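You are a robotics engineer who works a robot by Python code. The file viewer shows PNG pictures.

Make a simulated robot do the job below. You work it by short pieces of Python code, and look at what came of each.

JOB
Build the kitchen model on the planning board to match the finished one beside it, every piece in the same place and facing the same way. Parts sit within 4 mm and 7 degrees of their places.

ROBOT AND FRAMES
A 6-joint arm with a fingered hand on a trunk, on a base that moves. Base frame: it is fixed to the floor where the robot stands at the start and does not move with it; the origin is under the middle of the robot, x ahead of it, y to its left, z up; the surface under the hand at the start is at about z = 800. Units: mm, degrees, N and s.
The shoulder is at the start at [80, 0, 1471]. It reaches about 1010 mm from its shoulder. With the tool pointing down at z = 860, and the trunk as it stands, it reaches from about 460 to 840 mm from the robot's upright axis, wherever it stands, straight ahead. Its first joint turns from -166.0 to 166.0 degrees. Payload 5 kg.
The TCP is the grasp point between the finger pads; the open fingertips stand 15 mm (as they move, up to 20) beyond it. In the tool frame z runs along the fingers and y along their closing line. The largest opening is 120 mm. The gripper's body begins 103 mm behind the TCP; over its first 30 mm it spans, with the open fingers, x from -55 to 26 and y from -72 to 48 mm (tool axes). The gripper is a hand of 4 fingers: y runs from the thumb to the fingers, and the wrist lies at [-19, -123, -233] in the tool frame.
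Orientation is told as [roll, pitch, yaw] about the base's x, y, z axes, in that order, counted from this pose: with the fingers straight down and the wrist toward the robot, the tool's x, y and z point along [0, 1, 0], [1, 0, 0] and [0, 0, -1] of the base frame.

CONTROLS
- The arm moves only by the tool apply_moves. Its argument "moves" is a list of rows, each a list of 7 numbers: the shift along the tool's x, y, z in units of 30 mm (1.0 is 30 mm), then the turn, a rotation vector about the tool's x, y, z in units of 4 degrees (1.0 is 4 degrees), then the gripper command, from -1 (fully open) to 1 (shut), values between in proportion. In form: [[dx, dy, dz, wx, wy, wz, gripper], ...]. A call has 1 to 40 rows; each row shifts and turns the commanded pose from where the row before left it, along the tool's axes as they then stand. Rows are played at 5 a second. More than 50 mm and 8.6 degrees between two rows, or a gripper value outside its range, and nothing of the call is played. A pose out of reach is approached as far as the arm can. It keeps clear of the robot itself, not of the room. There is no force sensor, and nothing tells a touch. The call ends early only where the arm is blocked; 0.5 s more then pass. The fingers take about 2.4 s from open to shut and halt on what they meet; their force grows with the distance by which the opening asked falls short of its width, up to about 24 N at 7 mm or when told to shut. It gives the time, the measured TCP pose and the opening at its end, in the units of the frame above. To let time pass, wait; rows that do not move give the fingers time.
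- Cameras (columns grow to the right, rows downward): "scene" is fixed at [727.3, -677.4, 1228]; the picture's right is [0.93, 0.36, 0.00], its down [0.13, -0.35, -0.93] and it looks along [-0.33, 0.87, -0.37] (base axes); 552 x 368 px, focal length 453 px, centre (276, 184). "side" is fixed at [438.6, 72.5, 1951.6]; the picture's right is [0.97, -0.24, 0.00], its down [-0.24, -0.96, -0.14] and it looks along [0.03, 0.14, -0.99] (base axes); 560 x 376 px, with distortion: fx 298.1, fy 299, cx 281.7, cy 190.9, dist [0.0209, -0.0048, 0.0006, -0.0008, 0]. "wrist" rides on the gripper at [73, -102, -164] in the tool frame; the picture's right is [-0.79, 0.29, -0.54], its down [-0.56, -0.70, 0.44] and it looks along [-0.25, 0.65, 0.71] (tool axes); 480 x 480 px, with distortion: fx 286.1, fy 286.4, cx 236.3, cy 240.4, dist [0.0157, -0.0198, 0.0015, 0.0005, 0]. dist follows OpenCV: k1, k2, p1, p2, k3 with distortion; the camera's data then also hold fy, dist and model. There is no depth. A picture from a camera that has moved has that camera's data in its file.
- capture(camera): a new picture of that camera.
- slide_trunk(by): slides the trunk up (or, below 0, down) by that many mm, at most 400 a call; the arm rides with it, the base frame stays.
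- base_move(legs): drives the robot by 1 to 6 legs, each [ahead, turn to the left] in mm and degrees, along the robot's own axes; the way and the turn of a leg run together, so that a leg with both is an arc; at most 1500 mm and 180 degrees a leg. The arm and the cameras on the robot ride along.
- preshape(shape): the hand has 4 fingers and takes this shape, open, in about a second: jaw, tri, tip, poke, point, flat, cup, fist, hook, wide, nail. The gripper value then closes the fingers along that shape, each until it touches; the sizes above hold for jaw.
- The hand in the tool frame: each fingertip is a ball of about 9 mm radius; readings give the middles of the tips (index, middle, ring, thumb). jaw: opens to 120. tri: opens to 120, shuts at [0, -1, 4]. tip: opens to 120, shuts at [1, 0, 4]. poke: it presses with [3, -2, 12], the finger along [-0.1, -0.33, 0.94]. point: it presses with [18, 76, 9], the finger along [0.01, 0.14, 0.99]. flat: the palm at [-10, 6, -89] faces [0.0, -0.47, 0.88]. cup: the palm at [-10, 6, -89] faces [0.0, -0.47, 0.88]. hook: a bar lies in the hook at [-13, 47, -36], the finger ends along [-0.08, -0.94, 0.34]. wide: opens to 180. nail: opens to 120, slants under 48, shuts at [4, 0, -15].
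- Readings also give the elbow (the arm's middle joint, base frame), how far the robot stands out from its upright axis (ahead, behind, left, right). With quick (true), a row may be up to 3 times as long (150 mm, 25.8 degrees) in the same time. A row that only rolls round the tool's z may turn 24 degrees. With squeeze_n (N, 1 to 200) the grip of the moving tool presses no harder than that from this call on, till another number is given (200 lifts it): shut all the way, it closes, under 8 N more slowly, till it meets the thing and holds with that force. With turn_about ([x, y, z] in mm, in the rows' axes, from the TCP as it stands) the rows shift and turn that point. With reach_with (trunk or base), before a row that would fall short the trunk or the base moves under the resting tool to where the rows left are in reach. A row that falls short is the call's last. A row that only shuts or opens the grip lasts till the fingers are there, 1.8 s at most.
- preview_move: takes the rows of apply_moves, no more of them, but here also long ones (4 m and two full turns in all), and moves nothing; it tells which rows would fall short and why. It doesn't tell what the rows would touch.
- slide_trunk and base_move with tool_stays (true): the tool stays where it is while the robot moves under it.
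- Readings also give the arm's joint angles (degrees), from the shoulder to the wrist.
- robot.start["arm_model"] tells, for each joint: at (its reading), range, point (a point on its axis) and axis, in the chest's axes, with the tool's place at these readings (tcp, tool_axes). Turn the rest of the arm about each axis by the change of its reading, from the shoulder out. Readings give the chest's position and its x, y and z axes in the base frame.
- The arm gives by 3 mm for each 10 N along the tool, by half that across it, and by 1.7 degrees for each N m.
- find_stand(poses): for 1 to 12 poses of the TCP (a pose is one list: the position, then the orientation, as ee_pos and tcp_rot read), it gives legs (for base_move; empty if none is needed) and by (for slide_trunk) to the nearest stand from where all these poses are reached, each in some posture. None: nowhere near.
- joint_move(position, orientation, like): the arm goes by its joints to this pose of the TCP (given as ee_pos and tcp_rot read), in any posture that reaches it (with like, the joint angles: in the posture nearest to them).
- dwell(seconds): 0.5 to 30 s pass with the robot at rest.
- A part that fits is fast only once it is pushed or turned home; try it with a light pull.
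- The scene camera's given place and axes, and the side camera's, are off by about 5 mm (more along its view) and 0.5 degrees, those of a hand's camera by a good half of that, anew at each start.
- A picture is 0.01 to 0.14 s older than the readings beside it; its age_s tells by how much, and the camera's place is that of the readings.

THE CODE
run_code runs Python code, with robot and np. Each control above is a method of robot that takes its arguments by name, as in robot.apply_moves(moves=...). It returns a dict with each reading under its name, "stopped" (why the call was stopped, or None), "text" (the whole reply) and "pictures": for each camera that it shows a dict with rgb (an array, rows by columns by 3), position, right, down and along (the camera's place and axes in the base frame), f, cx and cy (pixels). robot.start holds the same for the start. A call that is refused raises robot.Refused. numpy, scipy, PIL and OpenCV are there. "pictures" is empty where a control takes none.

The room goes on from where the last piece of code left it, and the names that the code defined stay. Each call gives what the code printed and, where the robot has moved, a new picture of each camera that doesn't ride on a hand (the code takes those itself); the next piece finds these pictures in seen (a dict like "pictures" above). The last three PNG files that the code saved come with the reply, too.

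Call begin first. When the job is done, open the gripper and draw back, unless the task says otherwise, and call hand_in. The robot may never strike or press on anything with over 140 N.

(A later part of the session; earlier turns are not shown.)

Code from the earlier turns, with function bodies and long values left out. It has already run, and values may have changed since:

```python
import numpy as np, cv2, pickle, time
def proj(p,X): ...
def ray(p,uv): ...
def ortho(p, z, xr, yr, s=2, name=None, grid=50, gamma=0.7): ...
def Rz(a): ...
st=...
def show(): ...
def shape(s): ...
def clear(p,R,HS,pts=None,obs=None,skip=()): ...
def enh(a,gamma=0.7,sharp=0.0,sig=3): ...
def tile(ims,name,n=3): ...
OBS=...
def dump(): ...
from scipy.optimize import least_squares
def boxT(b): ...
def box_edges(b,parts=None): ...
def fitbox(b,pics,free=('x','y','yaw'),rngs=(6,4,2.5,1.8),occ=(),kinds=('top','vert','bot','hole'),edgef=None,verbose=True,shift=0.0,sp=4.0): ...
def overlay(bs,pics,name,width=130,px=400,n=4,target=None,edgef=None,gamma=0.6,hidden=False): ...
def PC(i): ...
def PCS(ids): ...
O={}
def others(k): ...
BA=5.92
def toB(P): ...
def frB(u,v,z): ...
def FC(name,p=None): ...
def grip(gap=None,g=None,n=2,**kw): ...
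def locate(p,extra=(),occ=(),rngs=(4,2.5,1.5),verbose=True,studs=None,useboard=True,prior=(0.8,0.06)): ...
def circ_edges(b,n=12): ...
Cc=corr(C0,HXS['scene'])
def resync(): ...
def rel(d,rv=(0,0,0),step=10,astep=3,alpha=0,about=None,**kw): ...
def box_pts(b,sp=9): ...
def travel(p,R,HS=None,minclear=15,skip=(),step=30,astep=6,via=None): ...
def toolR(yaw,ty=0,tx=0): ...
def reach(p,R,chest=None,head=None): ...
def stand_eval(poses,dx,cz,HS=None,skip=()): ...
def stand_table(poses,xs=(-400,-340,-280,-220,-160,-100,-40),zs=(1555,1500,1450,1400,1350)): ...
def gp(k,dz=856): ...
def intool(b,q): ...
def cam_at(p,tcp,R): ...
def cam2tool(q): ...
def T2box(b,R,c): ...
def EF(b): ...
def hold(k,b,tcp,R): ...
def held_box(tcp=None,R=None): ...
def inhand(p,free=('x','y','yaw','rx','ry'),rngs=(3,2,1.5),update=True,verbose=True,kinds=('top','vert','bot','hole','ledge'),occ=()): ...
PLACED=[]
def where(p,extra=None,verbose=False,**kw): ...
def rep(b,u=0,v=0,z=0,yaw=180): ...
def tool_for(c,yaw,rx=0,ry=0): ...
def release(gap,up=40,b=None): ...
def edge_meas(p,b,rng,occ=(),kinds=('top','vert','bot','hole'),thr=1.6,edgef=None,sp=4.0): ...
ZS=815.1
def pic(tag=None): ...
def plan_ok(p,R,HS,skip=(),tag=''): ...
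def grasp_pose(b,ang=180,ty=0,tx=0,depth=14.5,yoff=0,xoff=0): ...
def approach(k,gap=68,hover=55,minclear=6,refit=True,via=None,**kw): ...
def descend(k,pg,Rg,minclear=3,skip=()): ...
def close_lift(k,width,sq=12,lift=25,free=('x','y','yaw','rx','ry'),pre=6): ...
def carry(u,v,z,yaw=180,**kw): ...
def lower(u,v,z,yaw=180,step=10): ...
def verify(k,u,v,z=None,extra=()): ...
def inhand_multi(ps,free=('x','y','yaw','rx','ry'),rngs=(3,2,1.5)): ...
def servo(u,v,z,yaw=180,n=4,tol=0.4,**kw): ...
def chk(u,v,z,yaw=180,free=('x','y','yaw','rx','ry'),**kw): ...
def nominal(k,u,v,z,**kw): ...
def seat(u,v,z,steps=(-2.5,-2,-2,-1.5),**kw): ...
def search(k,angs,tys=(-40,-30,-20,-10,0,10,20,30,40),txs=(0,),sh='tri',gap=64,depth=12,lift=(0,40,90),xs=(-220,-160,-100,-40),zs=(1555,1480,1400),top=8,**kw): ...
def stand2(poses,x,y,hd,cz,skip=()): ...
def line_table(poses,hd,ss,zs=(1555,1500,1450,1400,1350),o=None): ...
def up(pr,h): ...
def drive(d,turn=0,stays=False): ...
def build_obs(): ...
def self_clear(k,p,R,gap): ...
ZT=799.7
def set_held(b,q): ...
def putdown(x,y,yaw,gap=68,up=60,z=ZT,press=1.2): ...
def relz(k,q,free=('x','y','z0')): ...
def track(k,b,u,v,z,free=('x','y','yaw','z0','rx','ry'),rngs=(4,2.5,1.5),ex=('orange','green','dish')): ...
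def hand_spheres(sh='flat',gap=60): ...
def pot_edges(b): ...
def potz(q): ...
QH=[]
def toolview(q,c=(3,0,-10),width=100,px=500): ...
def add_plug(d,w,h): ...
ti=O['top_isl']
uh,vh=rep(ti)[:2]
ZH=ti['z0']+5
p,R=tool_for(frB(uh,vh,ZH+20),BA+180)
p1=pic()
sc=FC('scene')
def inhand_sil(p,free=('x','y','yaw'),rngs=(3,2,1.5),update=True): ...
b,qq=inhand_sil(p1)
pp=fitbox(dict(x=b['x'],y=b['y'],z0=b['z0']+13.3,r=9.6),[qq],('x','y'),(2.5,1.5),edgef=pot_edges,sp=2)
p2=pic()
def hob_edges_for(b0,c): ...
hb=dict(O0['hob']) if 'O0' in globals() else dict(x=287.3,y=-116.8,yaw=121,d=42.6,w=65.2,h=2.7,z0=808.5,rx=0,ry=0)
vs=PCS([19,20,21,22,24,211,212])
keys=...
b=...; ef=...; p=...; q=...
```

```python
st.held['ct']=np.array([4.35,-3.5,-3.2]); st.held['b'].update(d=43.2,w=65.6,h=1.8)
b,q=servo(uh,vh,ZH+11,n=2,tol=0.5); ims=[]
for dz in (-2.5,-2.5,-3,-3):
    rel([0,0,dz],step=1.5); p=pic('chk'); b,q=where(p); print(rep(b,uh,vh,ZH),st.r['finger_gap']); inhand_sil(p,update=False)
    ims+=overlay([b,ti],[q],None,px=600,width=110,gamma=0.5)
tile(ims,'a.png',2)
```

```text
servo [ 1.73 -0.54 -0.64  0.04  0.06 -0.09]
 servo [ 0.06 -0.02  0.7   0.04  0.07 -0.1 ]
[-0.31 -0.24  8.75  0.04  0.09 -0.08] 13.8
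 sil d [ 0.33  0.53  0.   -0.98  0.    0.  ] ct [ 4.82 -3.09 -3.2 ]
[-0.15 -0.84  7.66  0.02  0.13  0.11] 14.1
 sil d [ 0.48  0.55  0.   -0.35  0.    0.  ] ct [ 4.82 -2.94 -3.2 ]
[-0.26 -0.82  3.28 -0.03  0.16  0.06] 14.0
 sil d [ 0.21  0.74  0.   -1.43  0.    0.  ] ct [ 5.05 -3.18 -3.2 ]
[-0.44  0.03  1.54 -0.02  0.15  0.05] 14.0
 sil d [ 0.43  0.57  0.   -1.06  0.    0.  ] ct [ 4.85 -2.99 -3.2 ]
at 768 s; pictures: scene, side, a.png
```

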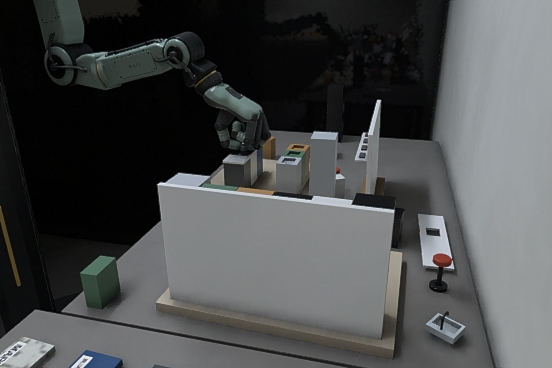

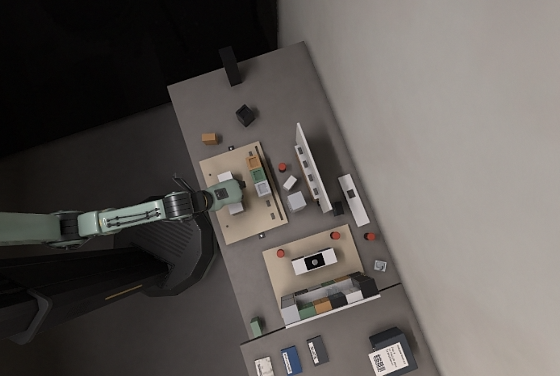

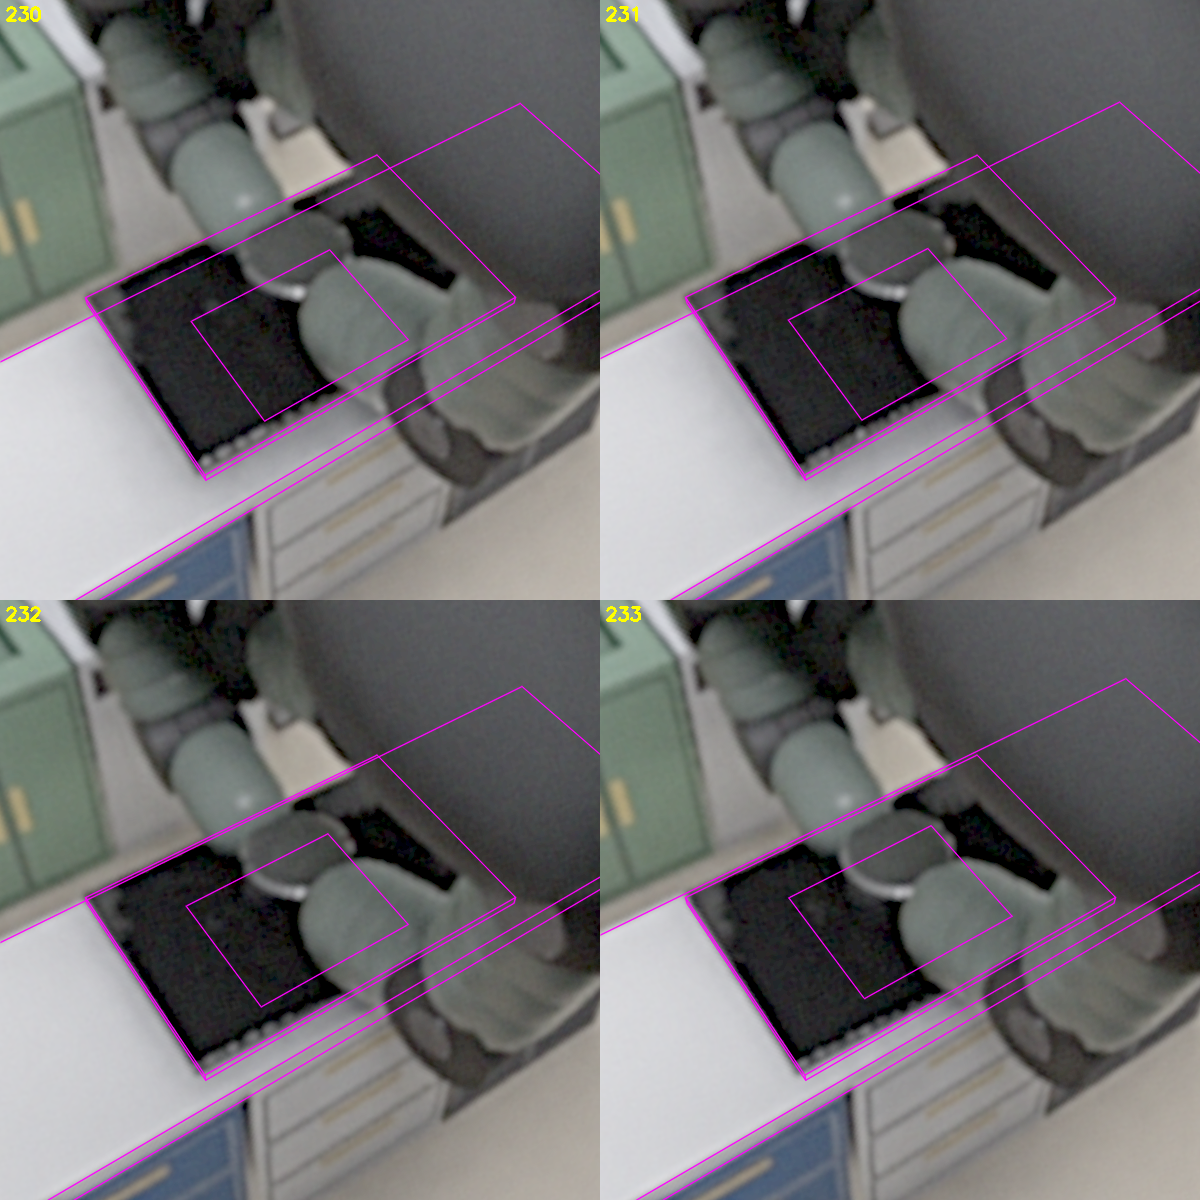

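```python
rel([0,0,-1.0]); hbx=nominal('hob',uh,vh,ZH); grip(26); rel([0,0,10],step=4); st.held=None; O['hob']=hbx; build_obs(); rel([0,0,50],alpha=0.3)
qs=[pic()]
travel(frB(-140,-40,950),toolR(50,0,-12)); qs.append(pic())
qs=[locate(q,extra=[O[x] for x in ('orange','green','dish','top_isl')],prior=(2,0.12),verbose=False) for q in qs]
for q in qs:
    b0=dict(hbx,ph=14.4,pr=9); ef=hob_edges_for(b0,q['position']); b=fitbox(b0,[q],('x','y','yaw'),(3,2,1.5),edgef=ef,sp=2); print(rep(b,-115.2,0,ZH))
overlay([hbx,ti],qs,'a.png',px=700,width=150,gamma=0.5)
search('fridge',(180,90,270),tys=(-20,-10,0,10,20),depth=16,lift=(0,30),top=6,xs=(-250,))
```

```text
large err [-1.4  -2.08  2.48]
{'x': 294.21, 'y': 255.83, 'yaw': 184.71} n 105 views 1 mad 0.14
[ 0.79 -1.45  0.   -1.21  0.    0.  ]
{'x': 294.02, 'y': 256.2, 'yaw': 184.63} n 110 views 1 mad 0.3
[ 0.63 -1.06  0.   -1.29  0.    0.  ]
fridge clear 50 ledge ang 270 ty 20 tx 0 toolyaw -82 [  40. -250. 1555.]
fridge clear 49 ledge ang 270 ty 10 tx 0 toolyaw -82 [  27. -250. 1480.]
fridge clear 48 ledge ang 270 ty 0 tx 0 toolyaw -82 [  25. -250. 1480.]
fridge clear 48 ledge ang 270 ty -10 tx 0 toolyaw -82 [  15. -250. 1400.]
fridge clear 47 ledge ang 90 ty -20 tx 0 toolyaw 98 [  17. -250. 1400.]
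fridge clear 46 ledge ang 90 ty -10 tx 0 toolyaw 98 None
at 775 s; pictures: scene, side, a.png
```

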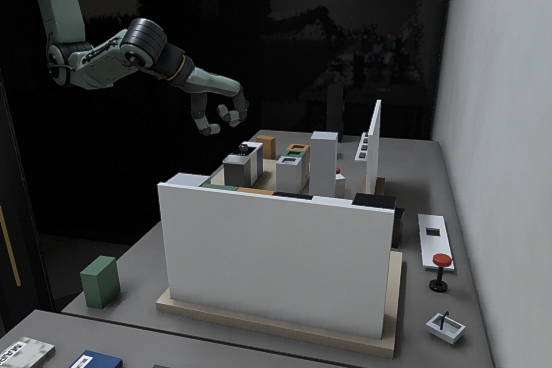

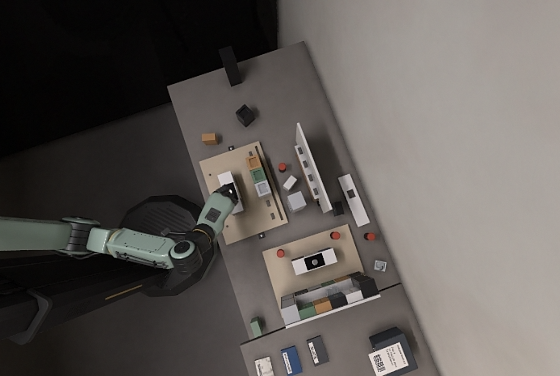

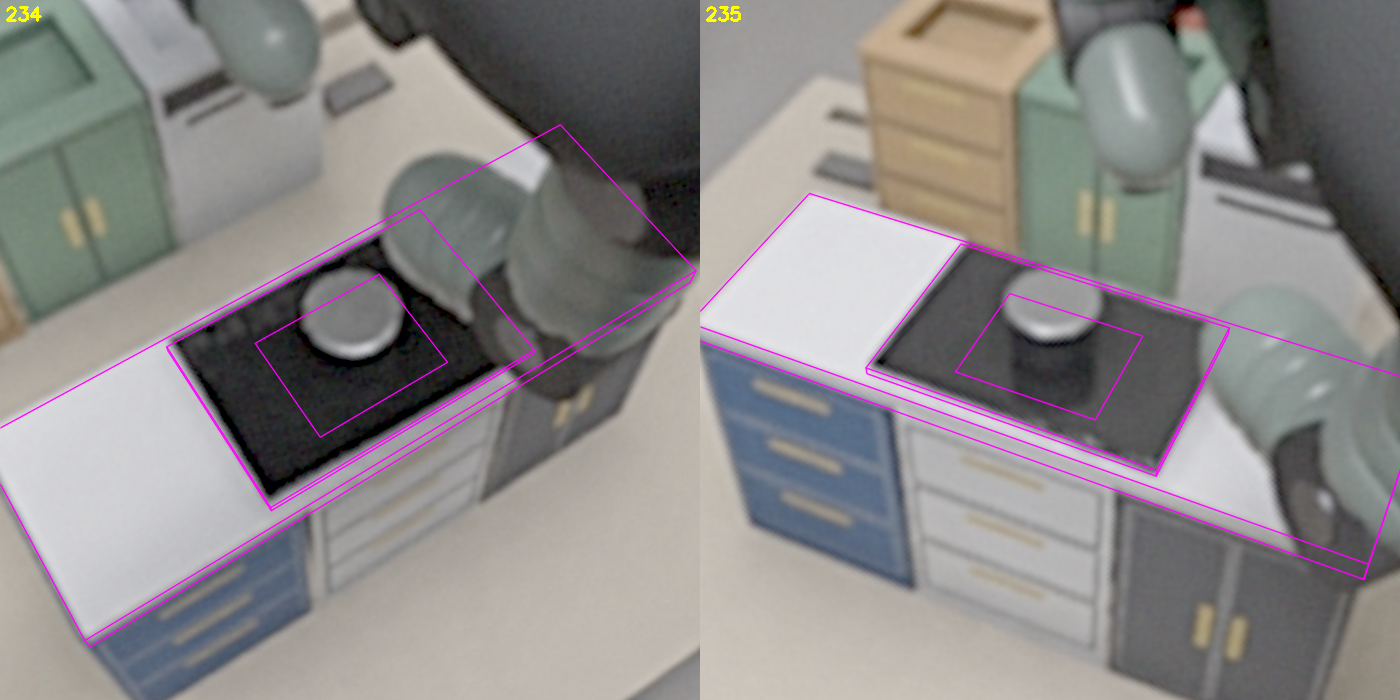

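```python
PLACED_NOEDGE=['hob']
travel(frB(-100,-40,1010),toolR(30)); shape('tri'); grip(70)
O['fridge'].update(d=47.8,w=49.8,h=177,z0=ZT)
O['fridge']=fitbox(O['fridge'],PCS([11,30,10,5,18,21,4,27,9]),('x','y','yaw','h'),(2.5,1.5),[O[x] for x in ('panel','w_white')],shift=0.6); build_obs()
H=hand_spheres('tri',70)
for ang,ty in ((90,-20),(90,-10),(90,0),(270,0),(180,0)):
    p,R=grasp_pose(O['fridge'],ang,ty,0,16); plan_ok(p,R,H,('fridge',),'pick %d %d'%(ang,ty)); plan_ok(p+[0,0,55],R,H,('fridge',),'   up')
    for yw in (130,150,186):
        p,R=grasp_pose(dict(O['fridge'],x=300,y=-20,yaw=yw),ang,ty,0,16); plan_ok(p,R,H,('fridge',),'   park %d'%yw)
```

```text
{'x': 512.61, 'y': 163.52, 'yaw': 188.14, 'h': 175.99} n 1169 views 9 mad 0.19
pick 90 -20 clear 47.6 ledge marg None
   up clear 69.2 panel marg 24.0
   park 130 clear 97.5 rs2 marg 27.7
   park 150 clear 102.7 rs2 marg 19.3
   park 186 clear 104.5 rfr marg 2.0
pick 90 -10 clear 46.5 ledge marg None
   up clear 68.5 panel marg None
   park 130 clear 95.8 rs2 marg 22.7
   park 150 clear 101.0 rs2 marg 13.5
   park 186 clear 101.4 rfr marg -0.5
pick 90 0 clear 40.8 panel marg None
   up clear 62.9 panel marg None
   park 130 clear 94.2 rs2 marg 17.2
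   park 150 clear 99.4 rs2 marg 9.2
   park 186 clear 95.8 rfr marg -1.3
pick 270 0 clear 50.1 ledge marg 26.3
   up clear 64.7 panel marg 21.5
   park 130 clear 98.2 rs2 marg -3.9
   park 150 clear 105.8 rs2 marg 3.5
   park 186 clear 84.6 rfr marg 20.6
pick 180 0 clear 14.7 ledge marg 48.1
   up clear 33.2 panel marg 41.0
   park 130 clear 81.6 rfr marg 24.9
   park 150 clear 86.6 rfr marg 24.4
   park 186 clear 93.3 rs2 marg 29.7
at 780 s; pictures: scene, side
```

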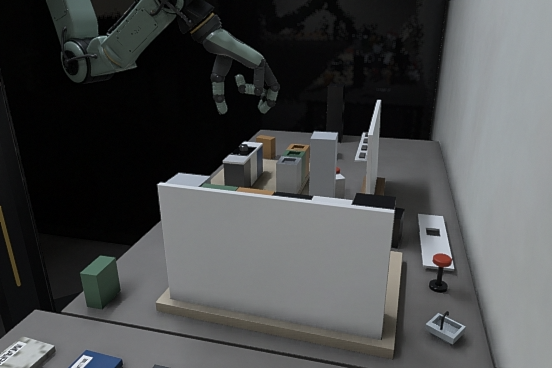

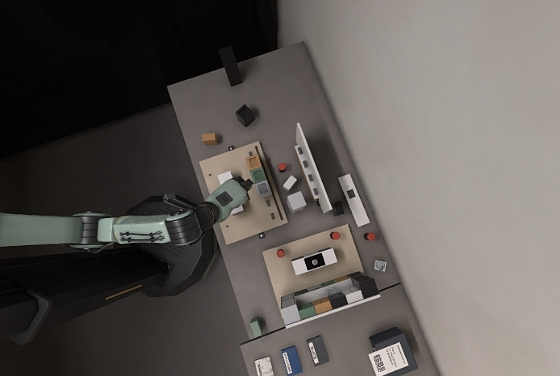

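```python
H=hand_spheres('tri',64)
for ty in (-25,-20,-15):
    p,R=grasp_pose(O['oven'],180,ty,0,14); plan_ok(p,R,H,('oven','table'),'pick %d'%ty); plan_ok(p+[0,0,55],R,H,('oven',),'   up')
    print([ (s,stand2(up((p,R),55),*(st.chest[:2]+s*Rz(st.head)[:2,0]),st.head,st.chest[2])) for s in (60,120)])
    p,R=grasp_pose(nominal('oven',0,-76.6,ZS),180,ty,0,14); plan_ok(p,R,H,('dish','board'),'   place'); plan_ok(p+[0,0,60],R,H,('dish','board'),'   up')
for xy in ((270,640),(250,700)):
    p,R=grasp_pose(dict(O['fridge'],x=xy[0],y=xy[1],yaw=170),180,0,0,16); plan_ok(p,R,H,('fridge',),'   park')
```

```text
pick -25 clear 25.3 tallK marg None
   up clear 54.6 tallK marg None
[(60, None), (120, None)]
   place clear 14.8 fridge marg 29.0
   up clear 15.7 fridge marg 29.5
pick -20 clear 20.4 tallK marg None
   up clear 58.1 tallK marg None
[(60, None), (120, (np.float64(9.432129855757893), np.float64(51.52039825427548)))]
   place clear 13.1 fridge marg 29.2
   up clear 13.1 fridge marg 29.8
pick -15 clear 16.5 tallK marg None
   up clear 63.4 tallK marg None
[(60, None), (120, (np.float64(9.674629096406903), np.float64(57.58582980418183)))]
   place clear 9.4 fridge marg 29.5
   up clear 9.9 fridge marg 30.3
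   park clear 69.9 tallK marg 27.3
   park clear 66.1 tallK marg 27.3
at 780 s; pictures: none, as the robot has not moved
```

```python
O['fridge']['h']=176.5
pg,Rg=approach('fridge',gap=64,ang=180,ty=0,depth=16); descend('fridge',pg,Rg); close_lift('fridge',48,sq=14,lift=30,free=('x','y','yaw')); 
rel([0,0,85],step=15,alpha=0.3)
p,R=tool_for([265,670,ZT+115],165); travel(p,R,step=20,astep=4)
p,R=tool_for([265,670,ZT+25],165); travel(p,R,step=20,astep=4)
q=pic(); sc=FC('scene'); sd=FC('side'); b0=held_box(q['tcp'],q['R'])
b1=fitbox(b0,[q],('x','y','yaw','rx','ry'),(4,3,2,1.5),sp=3)
b2=fitbox(b0,[q,sc,sd],('x','y','yaw','rx','ry'),(3,2,1.5),sp=3,occ=others('fridge'))
tile(overlay(b2,[q,sc,sd],None,px=600,width=260),'a.png')
```

```text
grasp clear 17.3 ledge marg 48.1
{'x': 513.21, 'y': 163.29, 'yaw': 188.42} n 270 views 1 mad 0.14
 seen-known [ 0.6  -0.22  0.28]
 gap 42.1 [[12.2, 29.9, 5.3], [-10.7, 29.6, 4.0], [-33.5, -6.4, -76.7], [0.2, -32.3, 2.8]]
inhand d [ 0.41 -0.67  0.    0.8   0.    0.  ]
inhand d [ 0.9  -0.1   0.    0.08  0.    0.  ]
 gap 42.1 ct [ -2.49   0.53 160.02]
{'x': 264.68, 'y': 672.07, 'yaw': 164.24, 'rx': -0.15, 'ry': 0.08} n 188 views 1 mad 0.09
{'x': 264.7, 'y': 672.0, 'yaw': 164.2, 'rx': -0.13, 'ry': 0.06} n 707 views 3 mad 0.13
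at 803 s; pictures: scene, side, pre.png, lift.png, a.png
```

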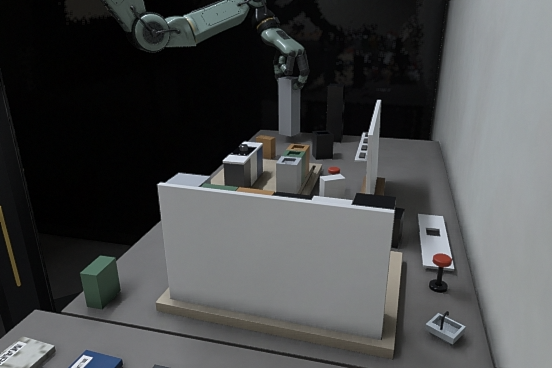

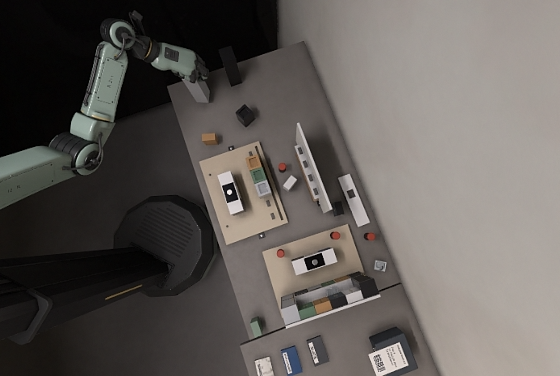

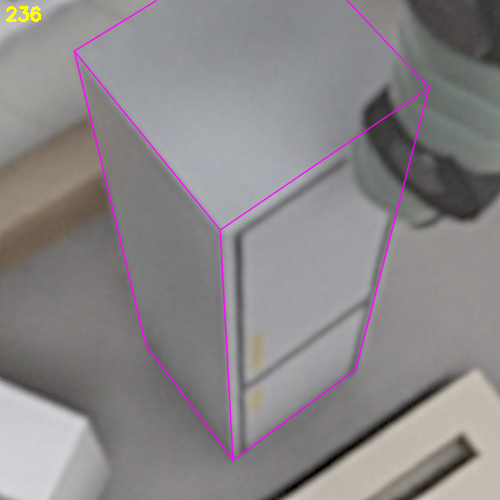

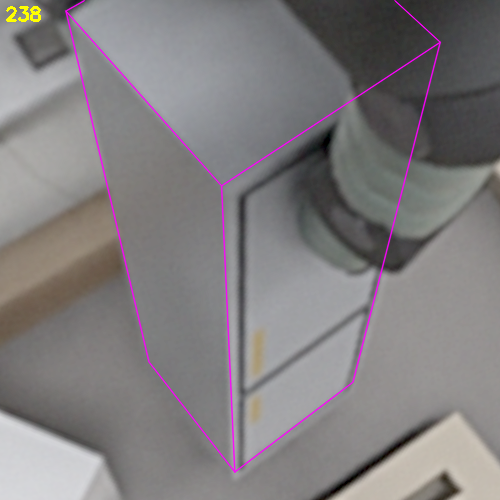

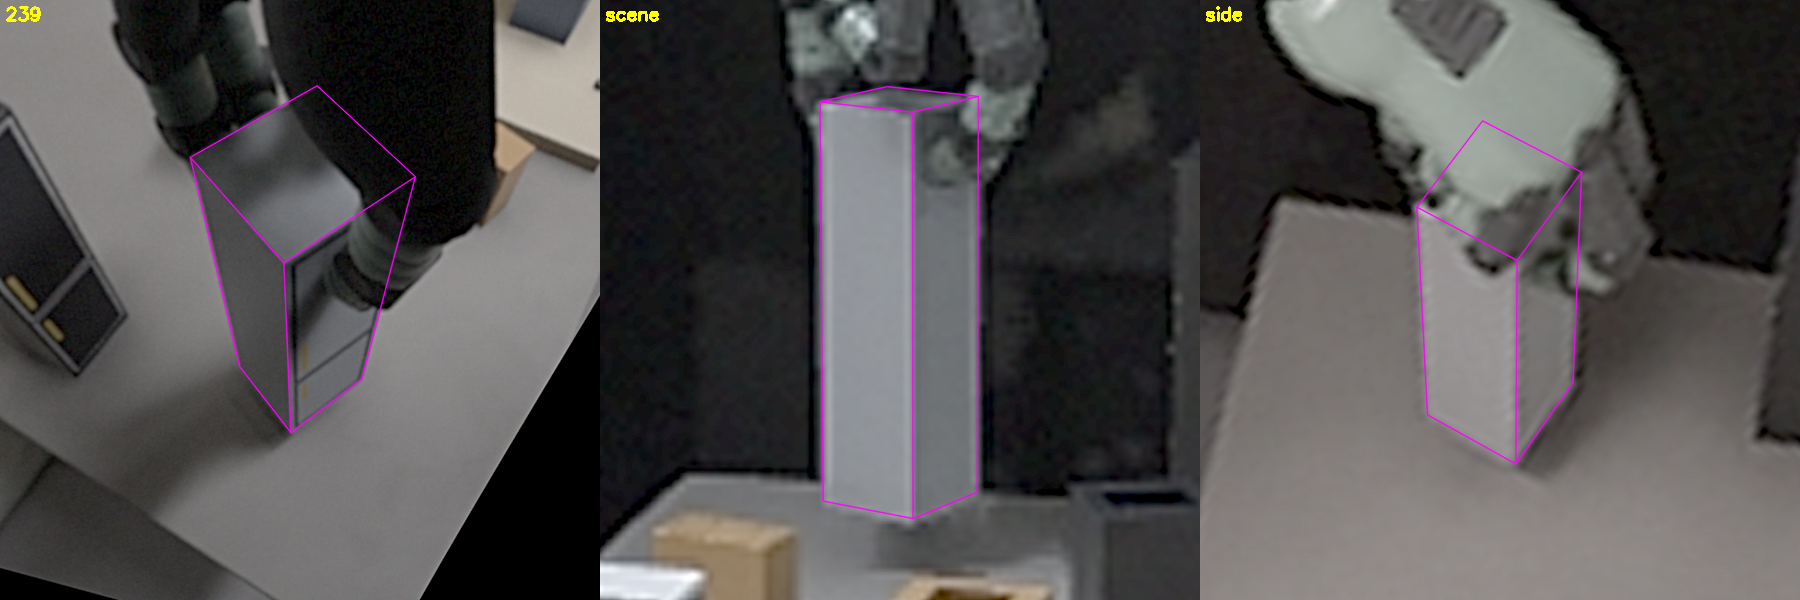

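```python
set_held(b2,q); bb,q=putdown(265,670,165)
travel([380,500,1040],toolR(-20)); drive(120,0,True)
H=hand_spheres('tri',66)
for ty in (0,5,10,15):
    p,R=grasp_pose(O['oven'],180,ty,0,14); plan_ok(p,R,H,('oven','table'),'pick %d'%ty); plan_ok(p+[0,0,55],R,H,('oven',),'   up')
    p,R=grasp_pose(nominal('oven',0,-76.6,ZS),180,ty,0,14); plan_ok(p,R,H,('dish','board'),'   place')
```

```text
down: read z -0.5
{'x': 263.88, 'y': 670.26, 'yaw': 165.08} n 277 views 1 mad 0.17
t 817.0 p [383.1, 500.8, 1041.8] rot [0.1, 0.1, -20.0] gap 68.0 q [21.5, 12.7, 0.0, 114.9, -26.8, -99.6, 36.6] base [-165.7, 267.9, 49.3] chestz 1485.7
pick 0 clear 33.5 tallK marg 22.3
   up clear 86.3 tallK marg 14.8
   place clear 34.0 w_white marg 23.7
pick 5 clear 41.7 tallK marg 25.0
   up clear 89.5 fridge marg 17.6
   place clear 34.1 top_isl marg 25.1
pick 10 clear 41.2 fridge marg 28.1
   up clear 83.8 fridge marg 20.8
   place clear 34.2 top_isl marg 26.6
pick 15 clear 36.5 fridge marg 29.8
   up clear 78.9 fridge marg 24.4
   place clear 34.5 top_isl marg 28.3
at 817 s; pictures: scene, side
```

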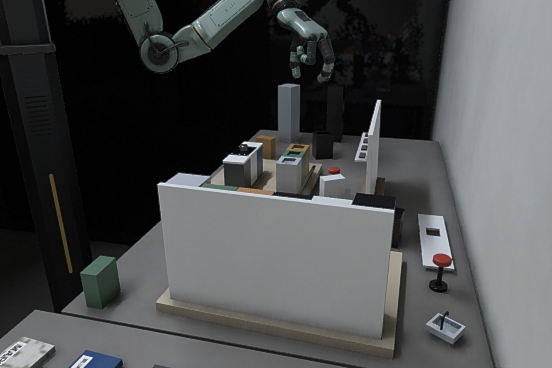

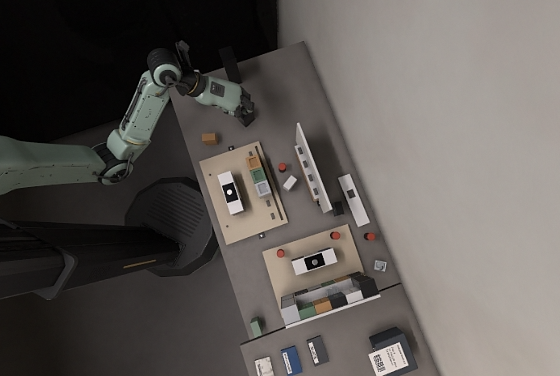

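```python
pg,Rg=approach('oven',gap=66,ang=180,ty=3,depth=14); descend('oven',pg,Rg); close_lift('oven',48); p0=PC(-1)
u,v=0,-76.6
rel([0,0,70],step=20,alpha=0.3)
carry(u-5,v-20,ZS+100); p1=pic()
carry(u-5,v-30,ZS+20,minclear=5); p2=pic(); inhand_multi([p1,p2])
lower(u,v-4,ZS+10)
b,q=servo(u,v,ZS+6)
tile(overlay([held_box(p2['tcp'],p2['R'])],[p2],None,px=700,width=170)+overlay([b,O['dish']],[q],None,px=700,width=170),'a.png'); show()
```

```text
grasp clear 38.5 tallK marg 23.8
{'x': 410.36, 'y': 546.73, 'yaw': 121.7} n 183 views 1 mad 0.22
 seen-known [1.19 1.72 1.52]
 gap 44.2 [[11.0, 30.1, 4.5], [-10.8, 30.7, 3.9], [-33.5, -5.7, -76.4], [0.9, -31.3, 3.0]]
inhand d [ 0.54  1.76  0.   -0.21  0.    0.  ]
inhand d [-0.67 -0.08  0.    0.55  0.53 -0.28]
 gap 44.2 ct [-1.25 -1.78 57.28]
 inhand ct [-0.99 -1.35 57.3 ] spread [0.07 0.02 0.  ] [0.02 0.06 0.14] rot [-0.17 -3.46  0.19]
 servo [-0.35 -4.45  3.66 -0.26  0.09  0.58]
 servo [-0.06 -0.43  0.07  0.31  0.   -0.35]
 servo [-0.15  0.03  0.43 -0.03 -0.1   0.01]
t 839.5 p [417.9, 190.7, 879.6] rot [3.6, 0.4, 6.2] gap 42.6 q [73.3, 10.2, 0.0, 89.4, 21.5, -69.6, -31.0] base [-165.7, 267.9, 49.3] chestz 1486.2
at 839 s; pictures: scene, side, pre.png, lift.png, a.png
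```

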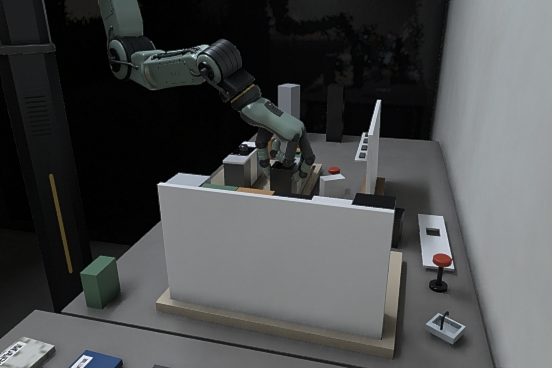

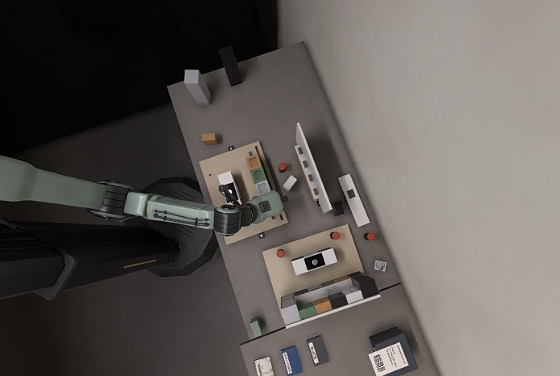

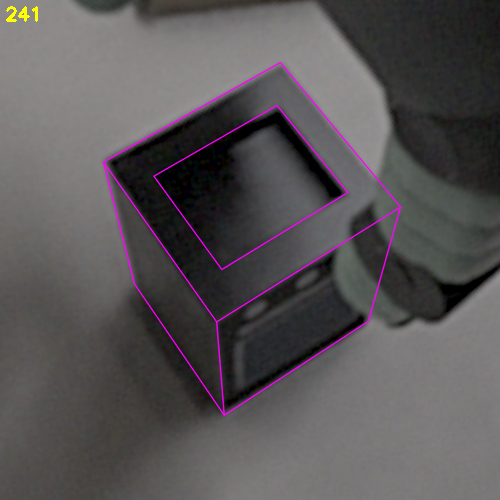

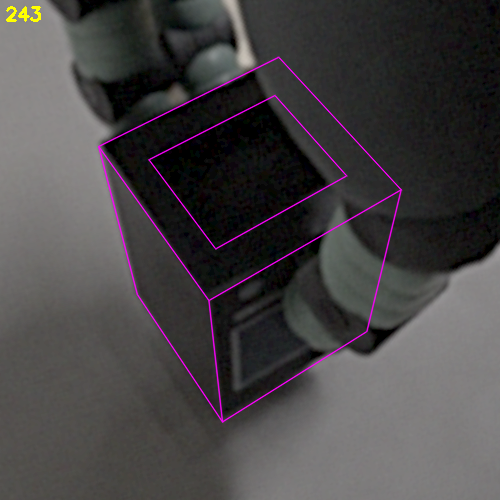

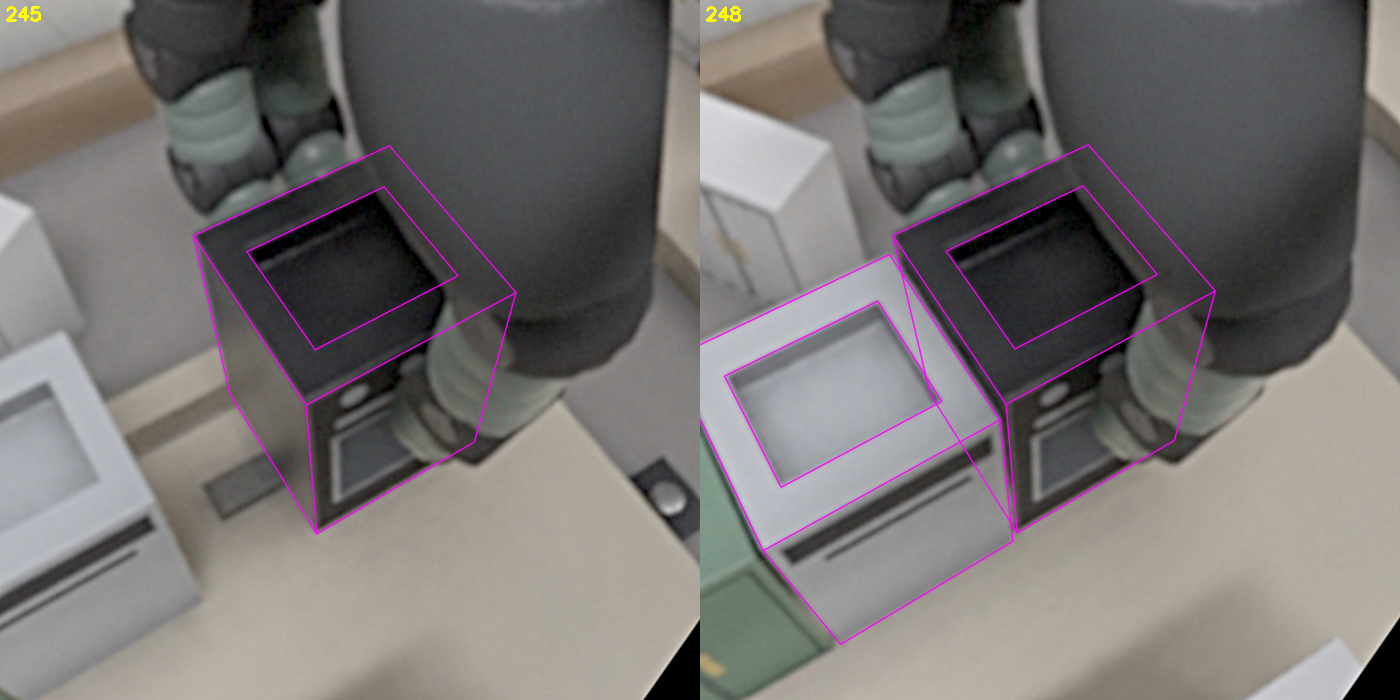

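```python
b,q,e=seat(u,v,ZS,(-2.5,-2,-2,-1.5))
overlay([b,O['dish']],[q],'a.png',px=600,width=170)
if e[2]<0.7:
    rel([0,0,0.7]); release(66,60,nominal('oven',u,v,ZS)); PLACED.append('oven')
    bb,q=verify('oven',u,v); O['oven']=bb; overlay([bb,O['dish']],[q],'b.png',px=600,width=220)
dump()
for k in ('w_dark','top_long','stoolB','sink','panel','w_white','stoolA'): print(k,rep(O[k]))
for k in ('rtall','rpan','rs1','risl'): print(k,toB(OBS[k][0]),OBS[k][1])
```

```text
seat [-1.32  1.14  4.05  0.23 -0.45 -0.91] cmd z 4.0 read z 5.0
 seat [-0.08  0.6   1.51 -0.02 -0.09  0.  ] cmd z 2.0 read z 2.5
 seat [ 0.02  0.38  0.21 -0.02 -0.09  0.03] cmd z -0.0 read z 0.4
 seat [ 0.16  0.41 -0.26 -0.02 -0.09  0.14] cmd z -1.5 read z 0.0
 placed oven [ 0.45  0.44  0.   -0.85  0.    0.  ]
w_dark [ 238.71 -185.52  800.    -10.2     0.      0.  ]
top_long [ 313.9  -174.41  804.14    0.95    0.      0.  ]
stoolB [ 313.92 -322.11  799.6   174.08    0.      0.  ]
sink [ 313.19 -436.2   805.8  -121.88    0.      0.  ]
panel [190.76 -30.24 805.88   0.     0.     1.88]
w_white [102.3  -34.4  800.   -58.23   0.     0.  ]
stoolA [ 96.39  33.76 799.6  174.08   0.     0.  ]
rtall [ 206.84 -454.2   895.5 ] (29, 26, 96.5)
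rpan [  78.49 -474.39  899.5 ] (4, 154, 100.5)
rs1 [ 191.1  -273.98  835.5 ] (14, 14, 36.5)
risl [  83.92 -329.99  853.5 ] (25, 77, 54.5)
at 848 s; pictures: scene, side, a.png, b.png
```

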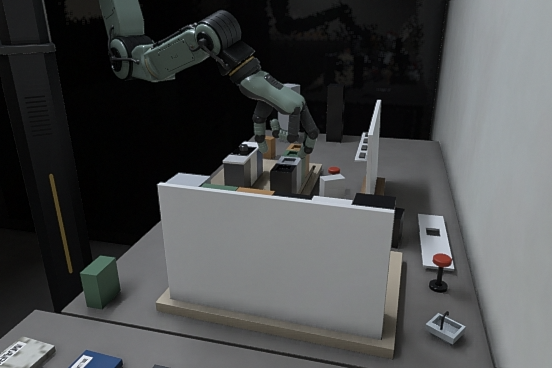

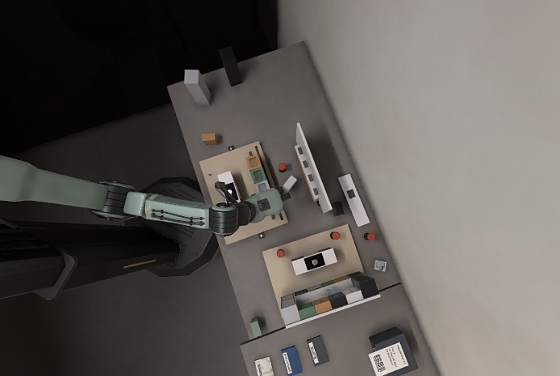

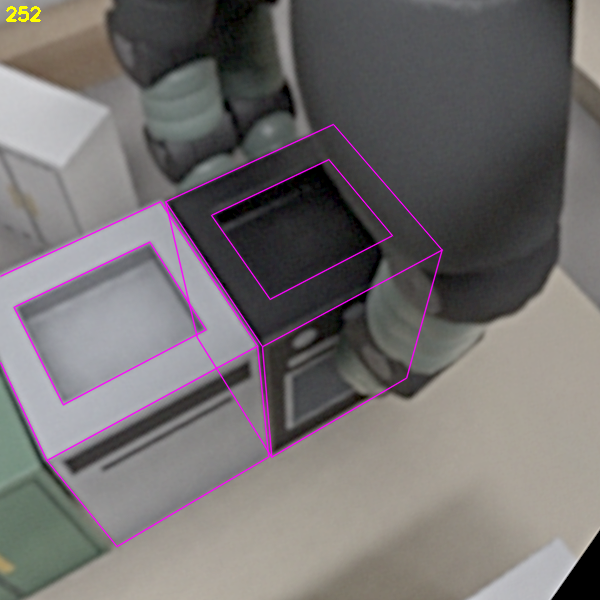

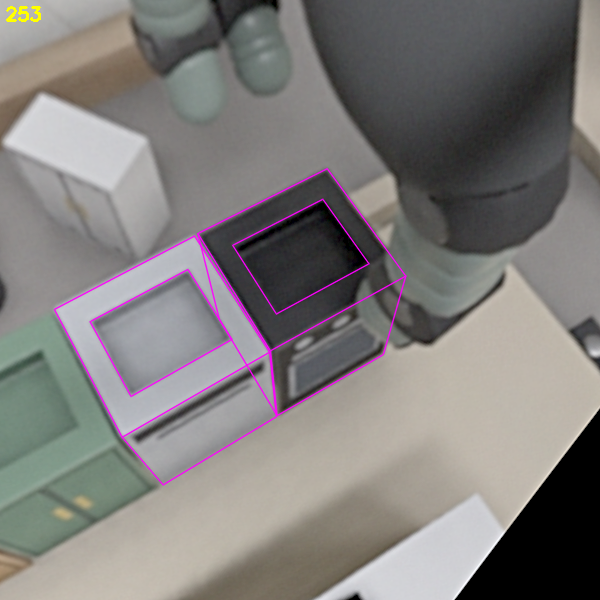

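```python
for uv in ((66,82),(80,160),(93,245)):
    c,d=ray(Cc,uv); 
    print([np.round(c+d[0]*(yy-c[1])/d[0][1]) for yy in (-100,100)])
O['sink'].update(x=766,y=-131.5,z0=807.5,h=8.5,d=36.5,w=41); build_obs()
def search2(k,zc,yaws,tys,sh,gap,stands,skip=(),lift=60,top=8,xy=None,mt=0.0):
    H=hand_spheres(sh,gap); out=[]; b=O[k]; xy=(b['x'],b['y']) if xy is None else xy
    up_=H[:,2]<-12
    for yw in yaws:
        for ty in tys:
            R=toolR(yw,ty); p=np.array([xy[0],xy[1],zc])-R@np.array([0,0,4.2])
            c=min([clear(p+[0,0,l],R,H,skip=(k,'table')+tuple(skip)) for l in (0,lift/2,lift)],key=lambda x:x[0])
            ct=((H[up_,:3]@R.T+p)[:,2]-H[up_,3]).min()-ZT
            if c[0]<2 or ct<mt: continue
            out.append([c[0],c[1],yw,ty,ct,p,R])
    out.sort(key=lambda x:-x[0])
    for o in out[:top]:
        rs=[stand2([(o[5],o[6]),(o[5]+[0,0,lift],o[6])],*s) for s in stands]
        print(k,'clear %.0f %s yaw %d ty %d tab %.0f'%tuple(o[:5]),[None if r is None else (round(r[0]),round(r[1])) for r in rs])
stands=[(0,100,0,1450),(0,100,0,1380),(40,0,0,1450),(40,0,0,1380),(-60,50,0,1400)]
search2('w_dark',846,[175.7-90,175.7-270,-4.3],range(-30,31,10),'tip',64,stands,top=6)
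search2('stoolB',851,range(-120,121,15),range(-30,31,10),'tip',42,stands)
for ys in (range(-116,-90,5),range(44,90,5),range(-46,-5,5)):
    search2('sink',812,ys,range(-40,41,5),'tip',52,stands,skip=('tap','stoolB','top_long','w_dark'),top=5)
```

```text
[array([ 151., -100., 1105.]), array([ -51.,  100., 1061.])]
[array([ 151., -100.,  972.]), array([-51., 100., 881.])]
[array([ 145., -100.,  803.]), array([-60., 100., 653.])]
w_dark clear 27 holder yaw 85 ty 10 tab 53 [(12, 39), (4, 39), (13, 39), (4, 39), None]
w_dark clear 15 panel yaw 85 ty 0 tab 53 [(15, 64), (7, 64), (16, 64), (8, 64), (19, 64)]
stoolB clear 34 room yaw -60 ty 20 tab 57 [(37, 38), (37, 37), (30, 38), (31, 38), (44, 38)]
stoolB clear 30 room yaw -60 ty 10 tab 58 [(41, 37), (31, 31), (33, 38), (24, 33), (38, 38)]
stoolB clear 29 rtall yaw -60 ty 30 tab 56 [(33, 46), (33, 46), (26, 46), (26, 46), (41, 46)]
stoolB clear 25 room yaw -45 ty 20 tab 57 [(36, 71), (37, 69), (29, 71), (30, 68), (45, 71)]
stoolB clear 18 rtall yaw -45 ty 30 tab 56 [(34, 53), (34, 53), (25, 53), (26, 53), (41, 53)]
stoolB clear 18 room yaw 60 ty -30 tab 56 [(41, 44), (38, 44), (31, 44), (32, 44), (48, 44)]
stoolB clear 17 room yaw -45 ty 10 tab 58 [(40, 55), (36, 50), (33, 58), (29, 53), (43, 57)]
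stoolB clear 16 rtall yaw 75 ty -20 tab 57 [(31, 34), (25, 34), (32, 34), (23, 30), (23, 34)]
sink clear 13 room yaw 89 ty -10 tab 19 [None, None, None, (9, 27), None]
sink clear 10 room yaw 84 ty -10 tab 19 [None, None, None, (20, 19), None]
sink clear 8 rpan yaw 89 ty -15 tab 19 [None, None, None, (19, 15), None]
sink clear 6 room yaw 89 ty -5 tab 19 [None, None, None, None, None]
sink clear 4 room yaw 84 ty -5 tab 19 [None, None, None, None, None]
sink clear 3 room yaw -46 ty -5 tab 19 [(23, 40), (42, 40), (42, 40), (33, 40), None]
at 848 s; pictures: none, as the robot has not moved
```

```python
ims=[]
for i in (20,24,23,10,22):
    a=cv2.resize(enh(st.pics[i]['rgb'],0.5),None,fx=1.5,fy=1.5); ims.append(a)
tile(ims,'a.png',3)
def vline(obs):
    A=[];b=[]
    for p,uv in obs:
        c,d=ray(p,uv); d=d[0]; n=np.array([-d[1],d[0]]); n/=np.linalg.norm(n); A.append(n); b.append(n@c[:2])
    return np.linalg.lstsq(np.array(A),np.array(b),rcond=None)[0]
print(vline([(PC(20),(195,425)),(PC(24),(140,435))]),vline([(PC(20),(240,410)),(PC(24),(205,420))]))
```

```text
[ 273.62 -251.88] [ 232.14 -297.73]
at 848 s; pictures: none, as the robot has not moved
```

```python
import os
print(tile, os.getcwd(), os.path.getmtime('a.png'), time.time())
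ims=[]
for i in (20,24,23,10,22):
    a=np.ascontiguousarray(cv2.resize(enh(st.pics[i]['rgb'],0.5),None,fx=1.3,fy=1.3))
    for xy in ((273.6,-251.9),(232,-297.7)):
        uv=proj(PC(i),np.array([[xy[0],xy[1],z] for z in range(0,750,50)]))*1.3
        for w in uv:
            if np.abs(w).max()<2000: cv2.circle(a,(int(w[0]),int(w[1])),2,(255,0,255),-1)
    ims.append(a)
tile(ims,'legs.png',3)
```

```text
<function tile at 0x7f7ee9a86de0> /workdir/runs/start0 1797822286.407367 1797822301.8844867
at 848 s; pictures: legs.png
```

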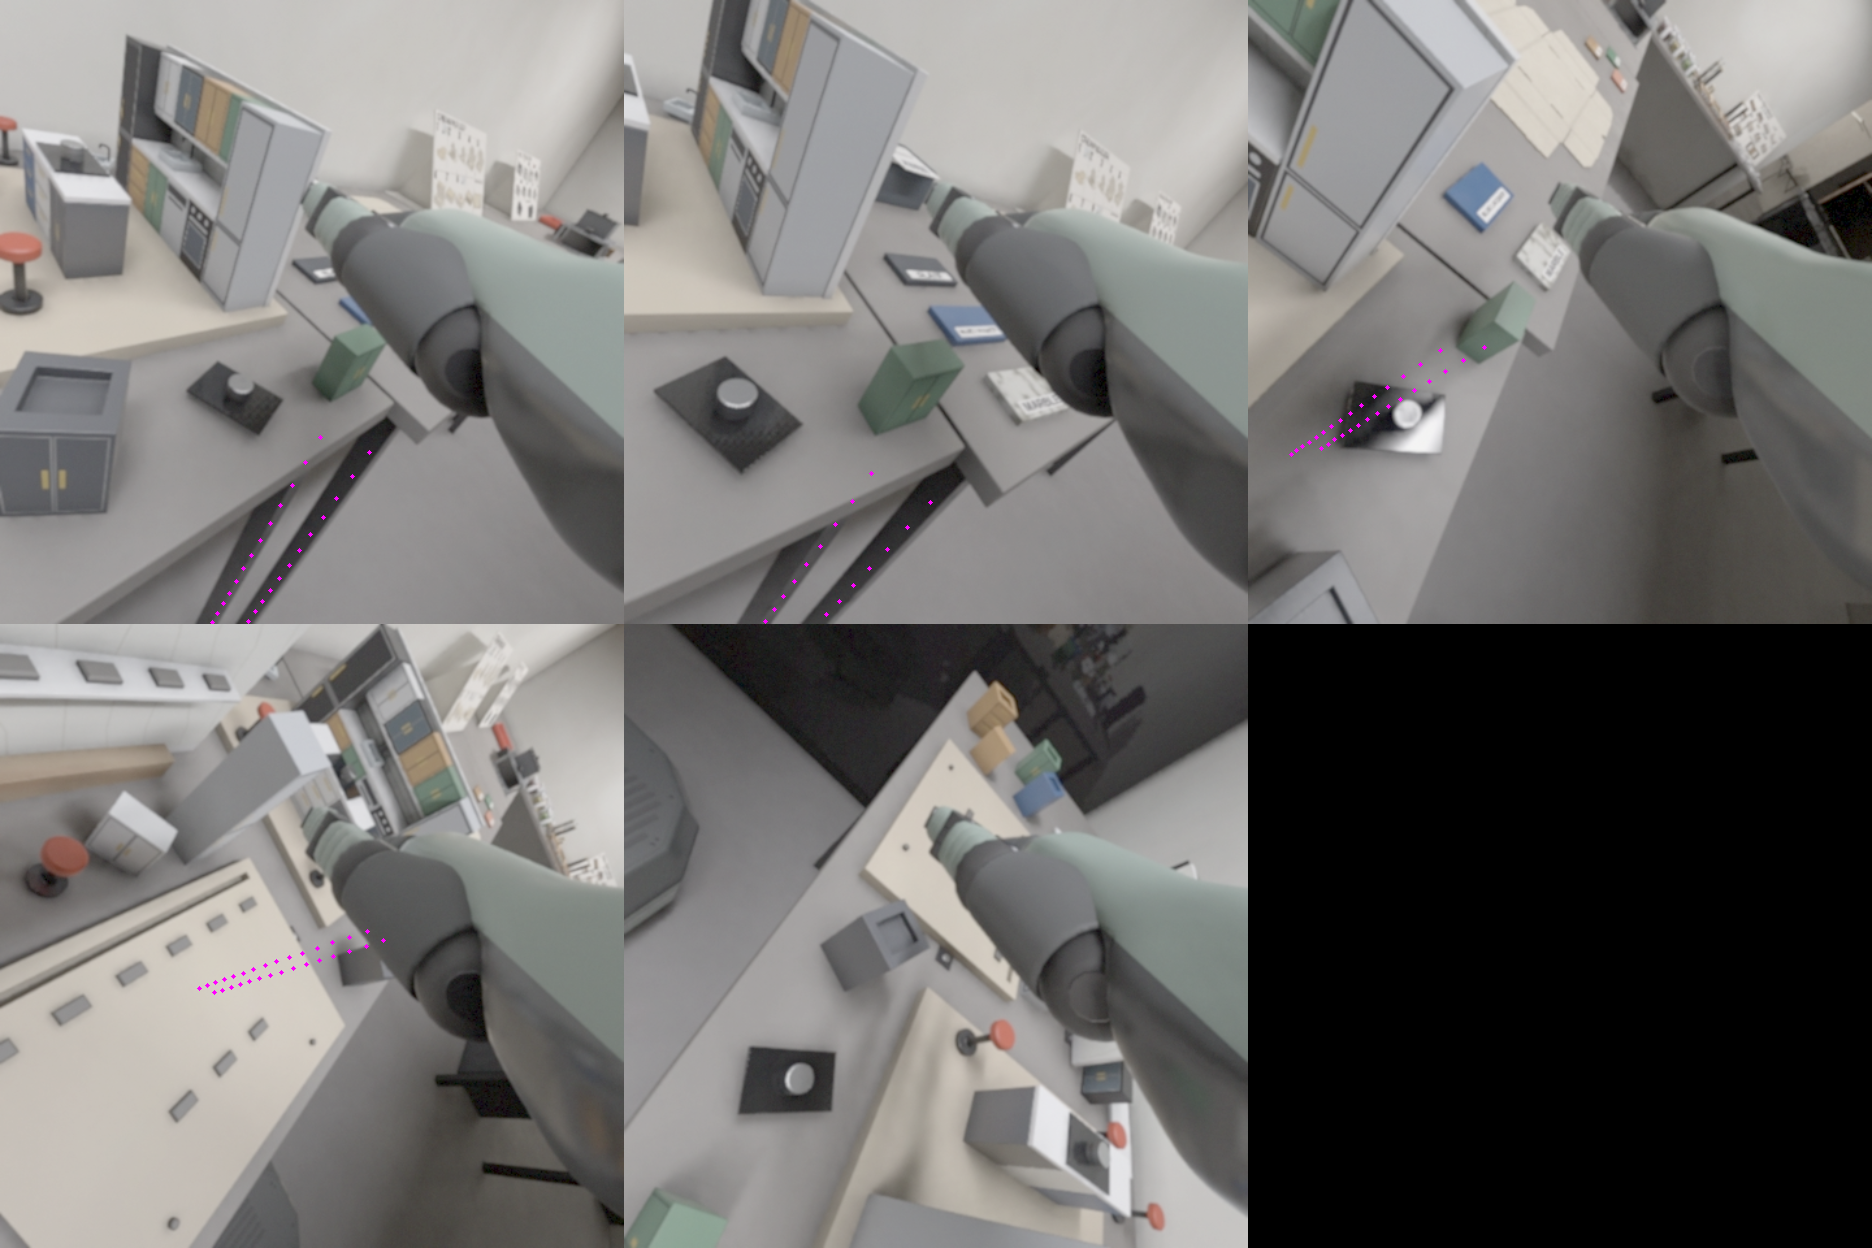

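```python
sd=FC('side'); ortho(sd,120,(-600,400),(-250,800),0.9,'fp.png',grid=100,gamma=0.5); print(st.r['robot x, y, heading'],st.r['stands out'])
stands=[(80,130,-30,1400),(110,130,-30,1400),(110,130,-30,1440),(110,130,-30,1360),(110,100,-30,1400),(130,150,-35,1400)]
search2('sink',812,range(74,100,5),range(-20,1,3),'tip',52,stands,skip=('tap','stoolB','top_long','w_dark'),top=8)
search2('stoolB',851,(-60,),(10,20),'tip',42,stands)
search2('w_dark',846,[175.7-90],(0,5,10),'tip',64,stands,top=6)
```

```text
[-165.7, 267.9, 49.3] [386.0, 296.0, 338.0, 565.0]
sink clear 22 room yaw 99 ty -14 tab 19 [None, None, None, (6, 13), (11, 21), (8, 26)]
sink clear 18 room yaw 94 ty -11 tab 19 [None, None, None, (7, 13), (12, 21), (11, 24)]
sink clear 17 room yaw 99 ty -11 tab 19 [None, None, None, (6, 20), (9, 20), None]
sink clear 17 rpan yaw 94 ty -14 tab 19 [None, (13, 21), None, (7, 7), (12, 16), (11, 17)]
sink clear 14 room yaw 89 ty -11 tab 19 [None, (14, 21), None, (8, 7), (13, 16), (12, 17)]
sink clear 14 rpan yaw 99 ty -17 tab 18 [None, (11, 23), None, (7, 7), (11, 16), (10, 18)]
sink clear 12 room yaw 94 ty -8 tab 19 [None, None, None, (7, 18), (9, 18), None]
sink clear 11 rpan yaw 89 ty -14 tab 19 [None, (14, 15), None, (9, 2), (13, 11), (12, 12)]
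stoolB clear 34 room yaw -60 ty 20 tab 57 [(27, 37), (23, 36), (22, 38), (24, 33), (23, 38), (21, 35)]
stoolB clear 30 room yaw -60 ty 10 tab 58 [(29, 29), (27, 27), (27, 32), (21, 21), (25, 30), (26, 25)]
w_dark clear 27 holder yaw 85 ty 10 tab 53 [(-1, 39), (-3, 39), (1, 39), (-8, 39), (-2, 39), (-5, 39)]
w_dark clear 25 panel yaw 85 ty 5 tab 53 [(1, 59), (-2, 59), (3, 59), (-6, 53), (0, 59), (-3, 56)]
w_dark clear 15 panel yaw 85 ty 0 tab 53 [(3, 64), (1, 63), (5, 64), (-4, 58), (2, 64), (-1, 60)]
at 848 s; pictures: fp.png
```

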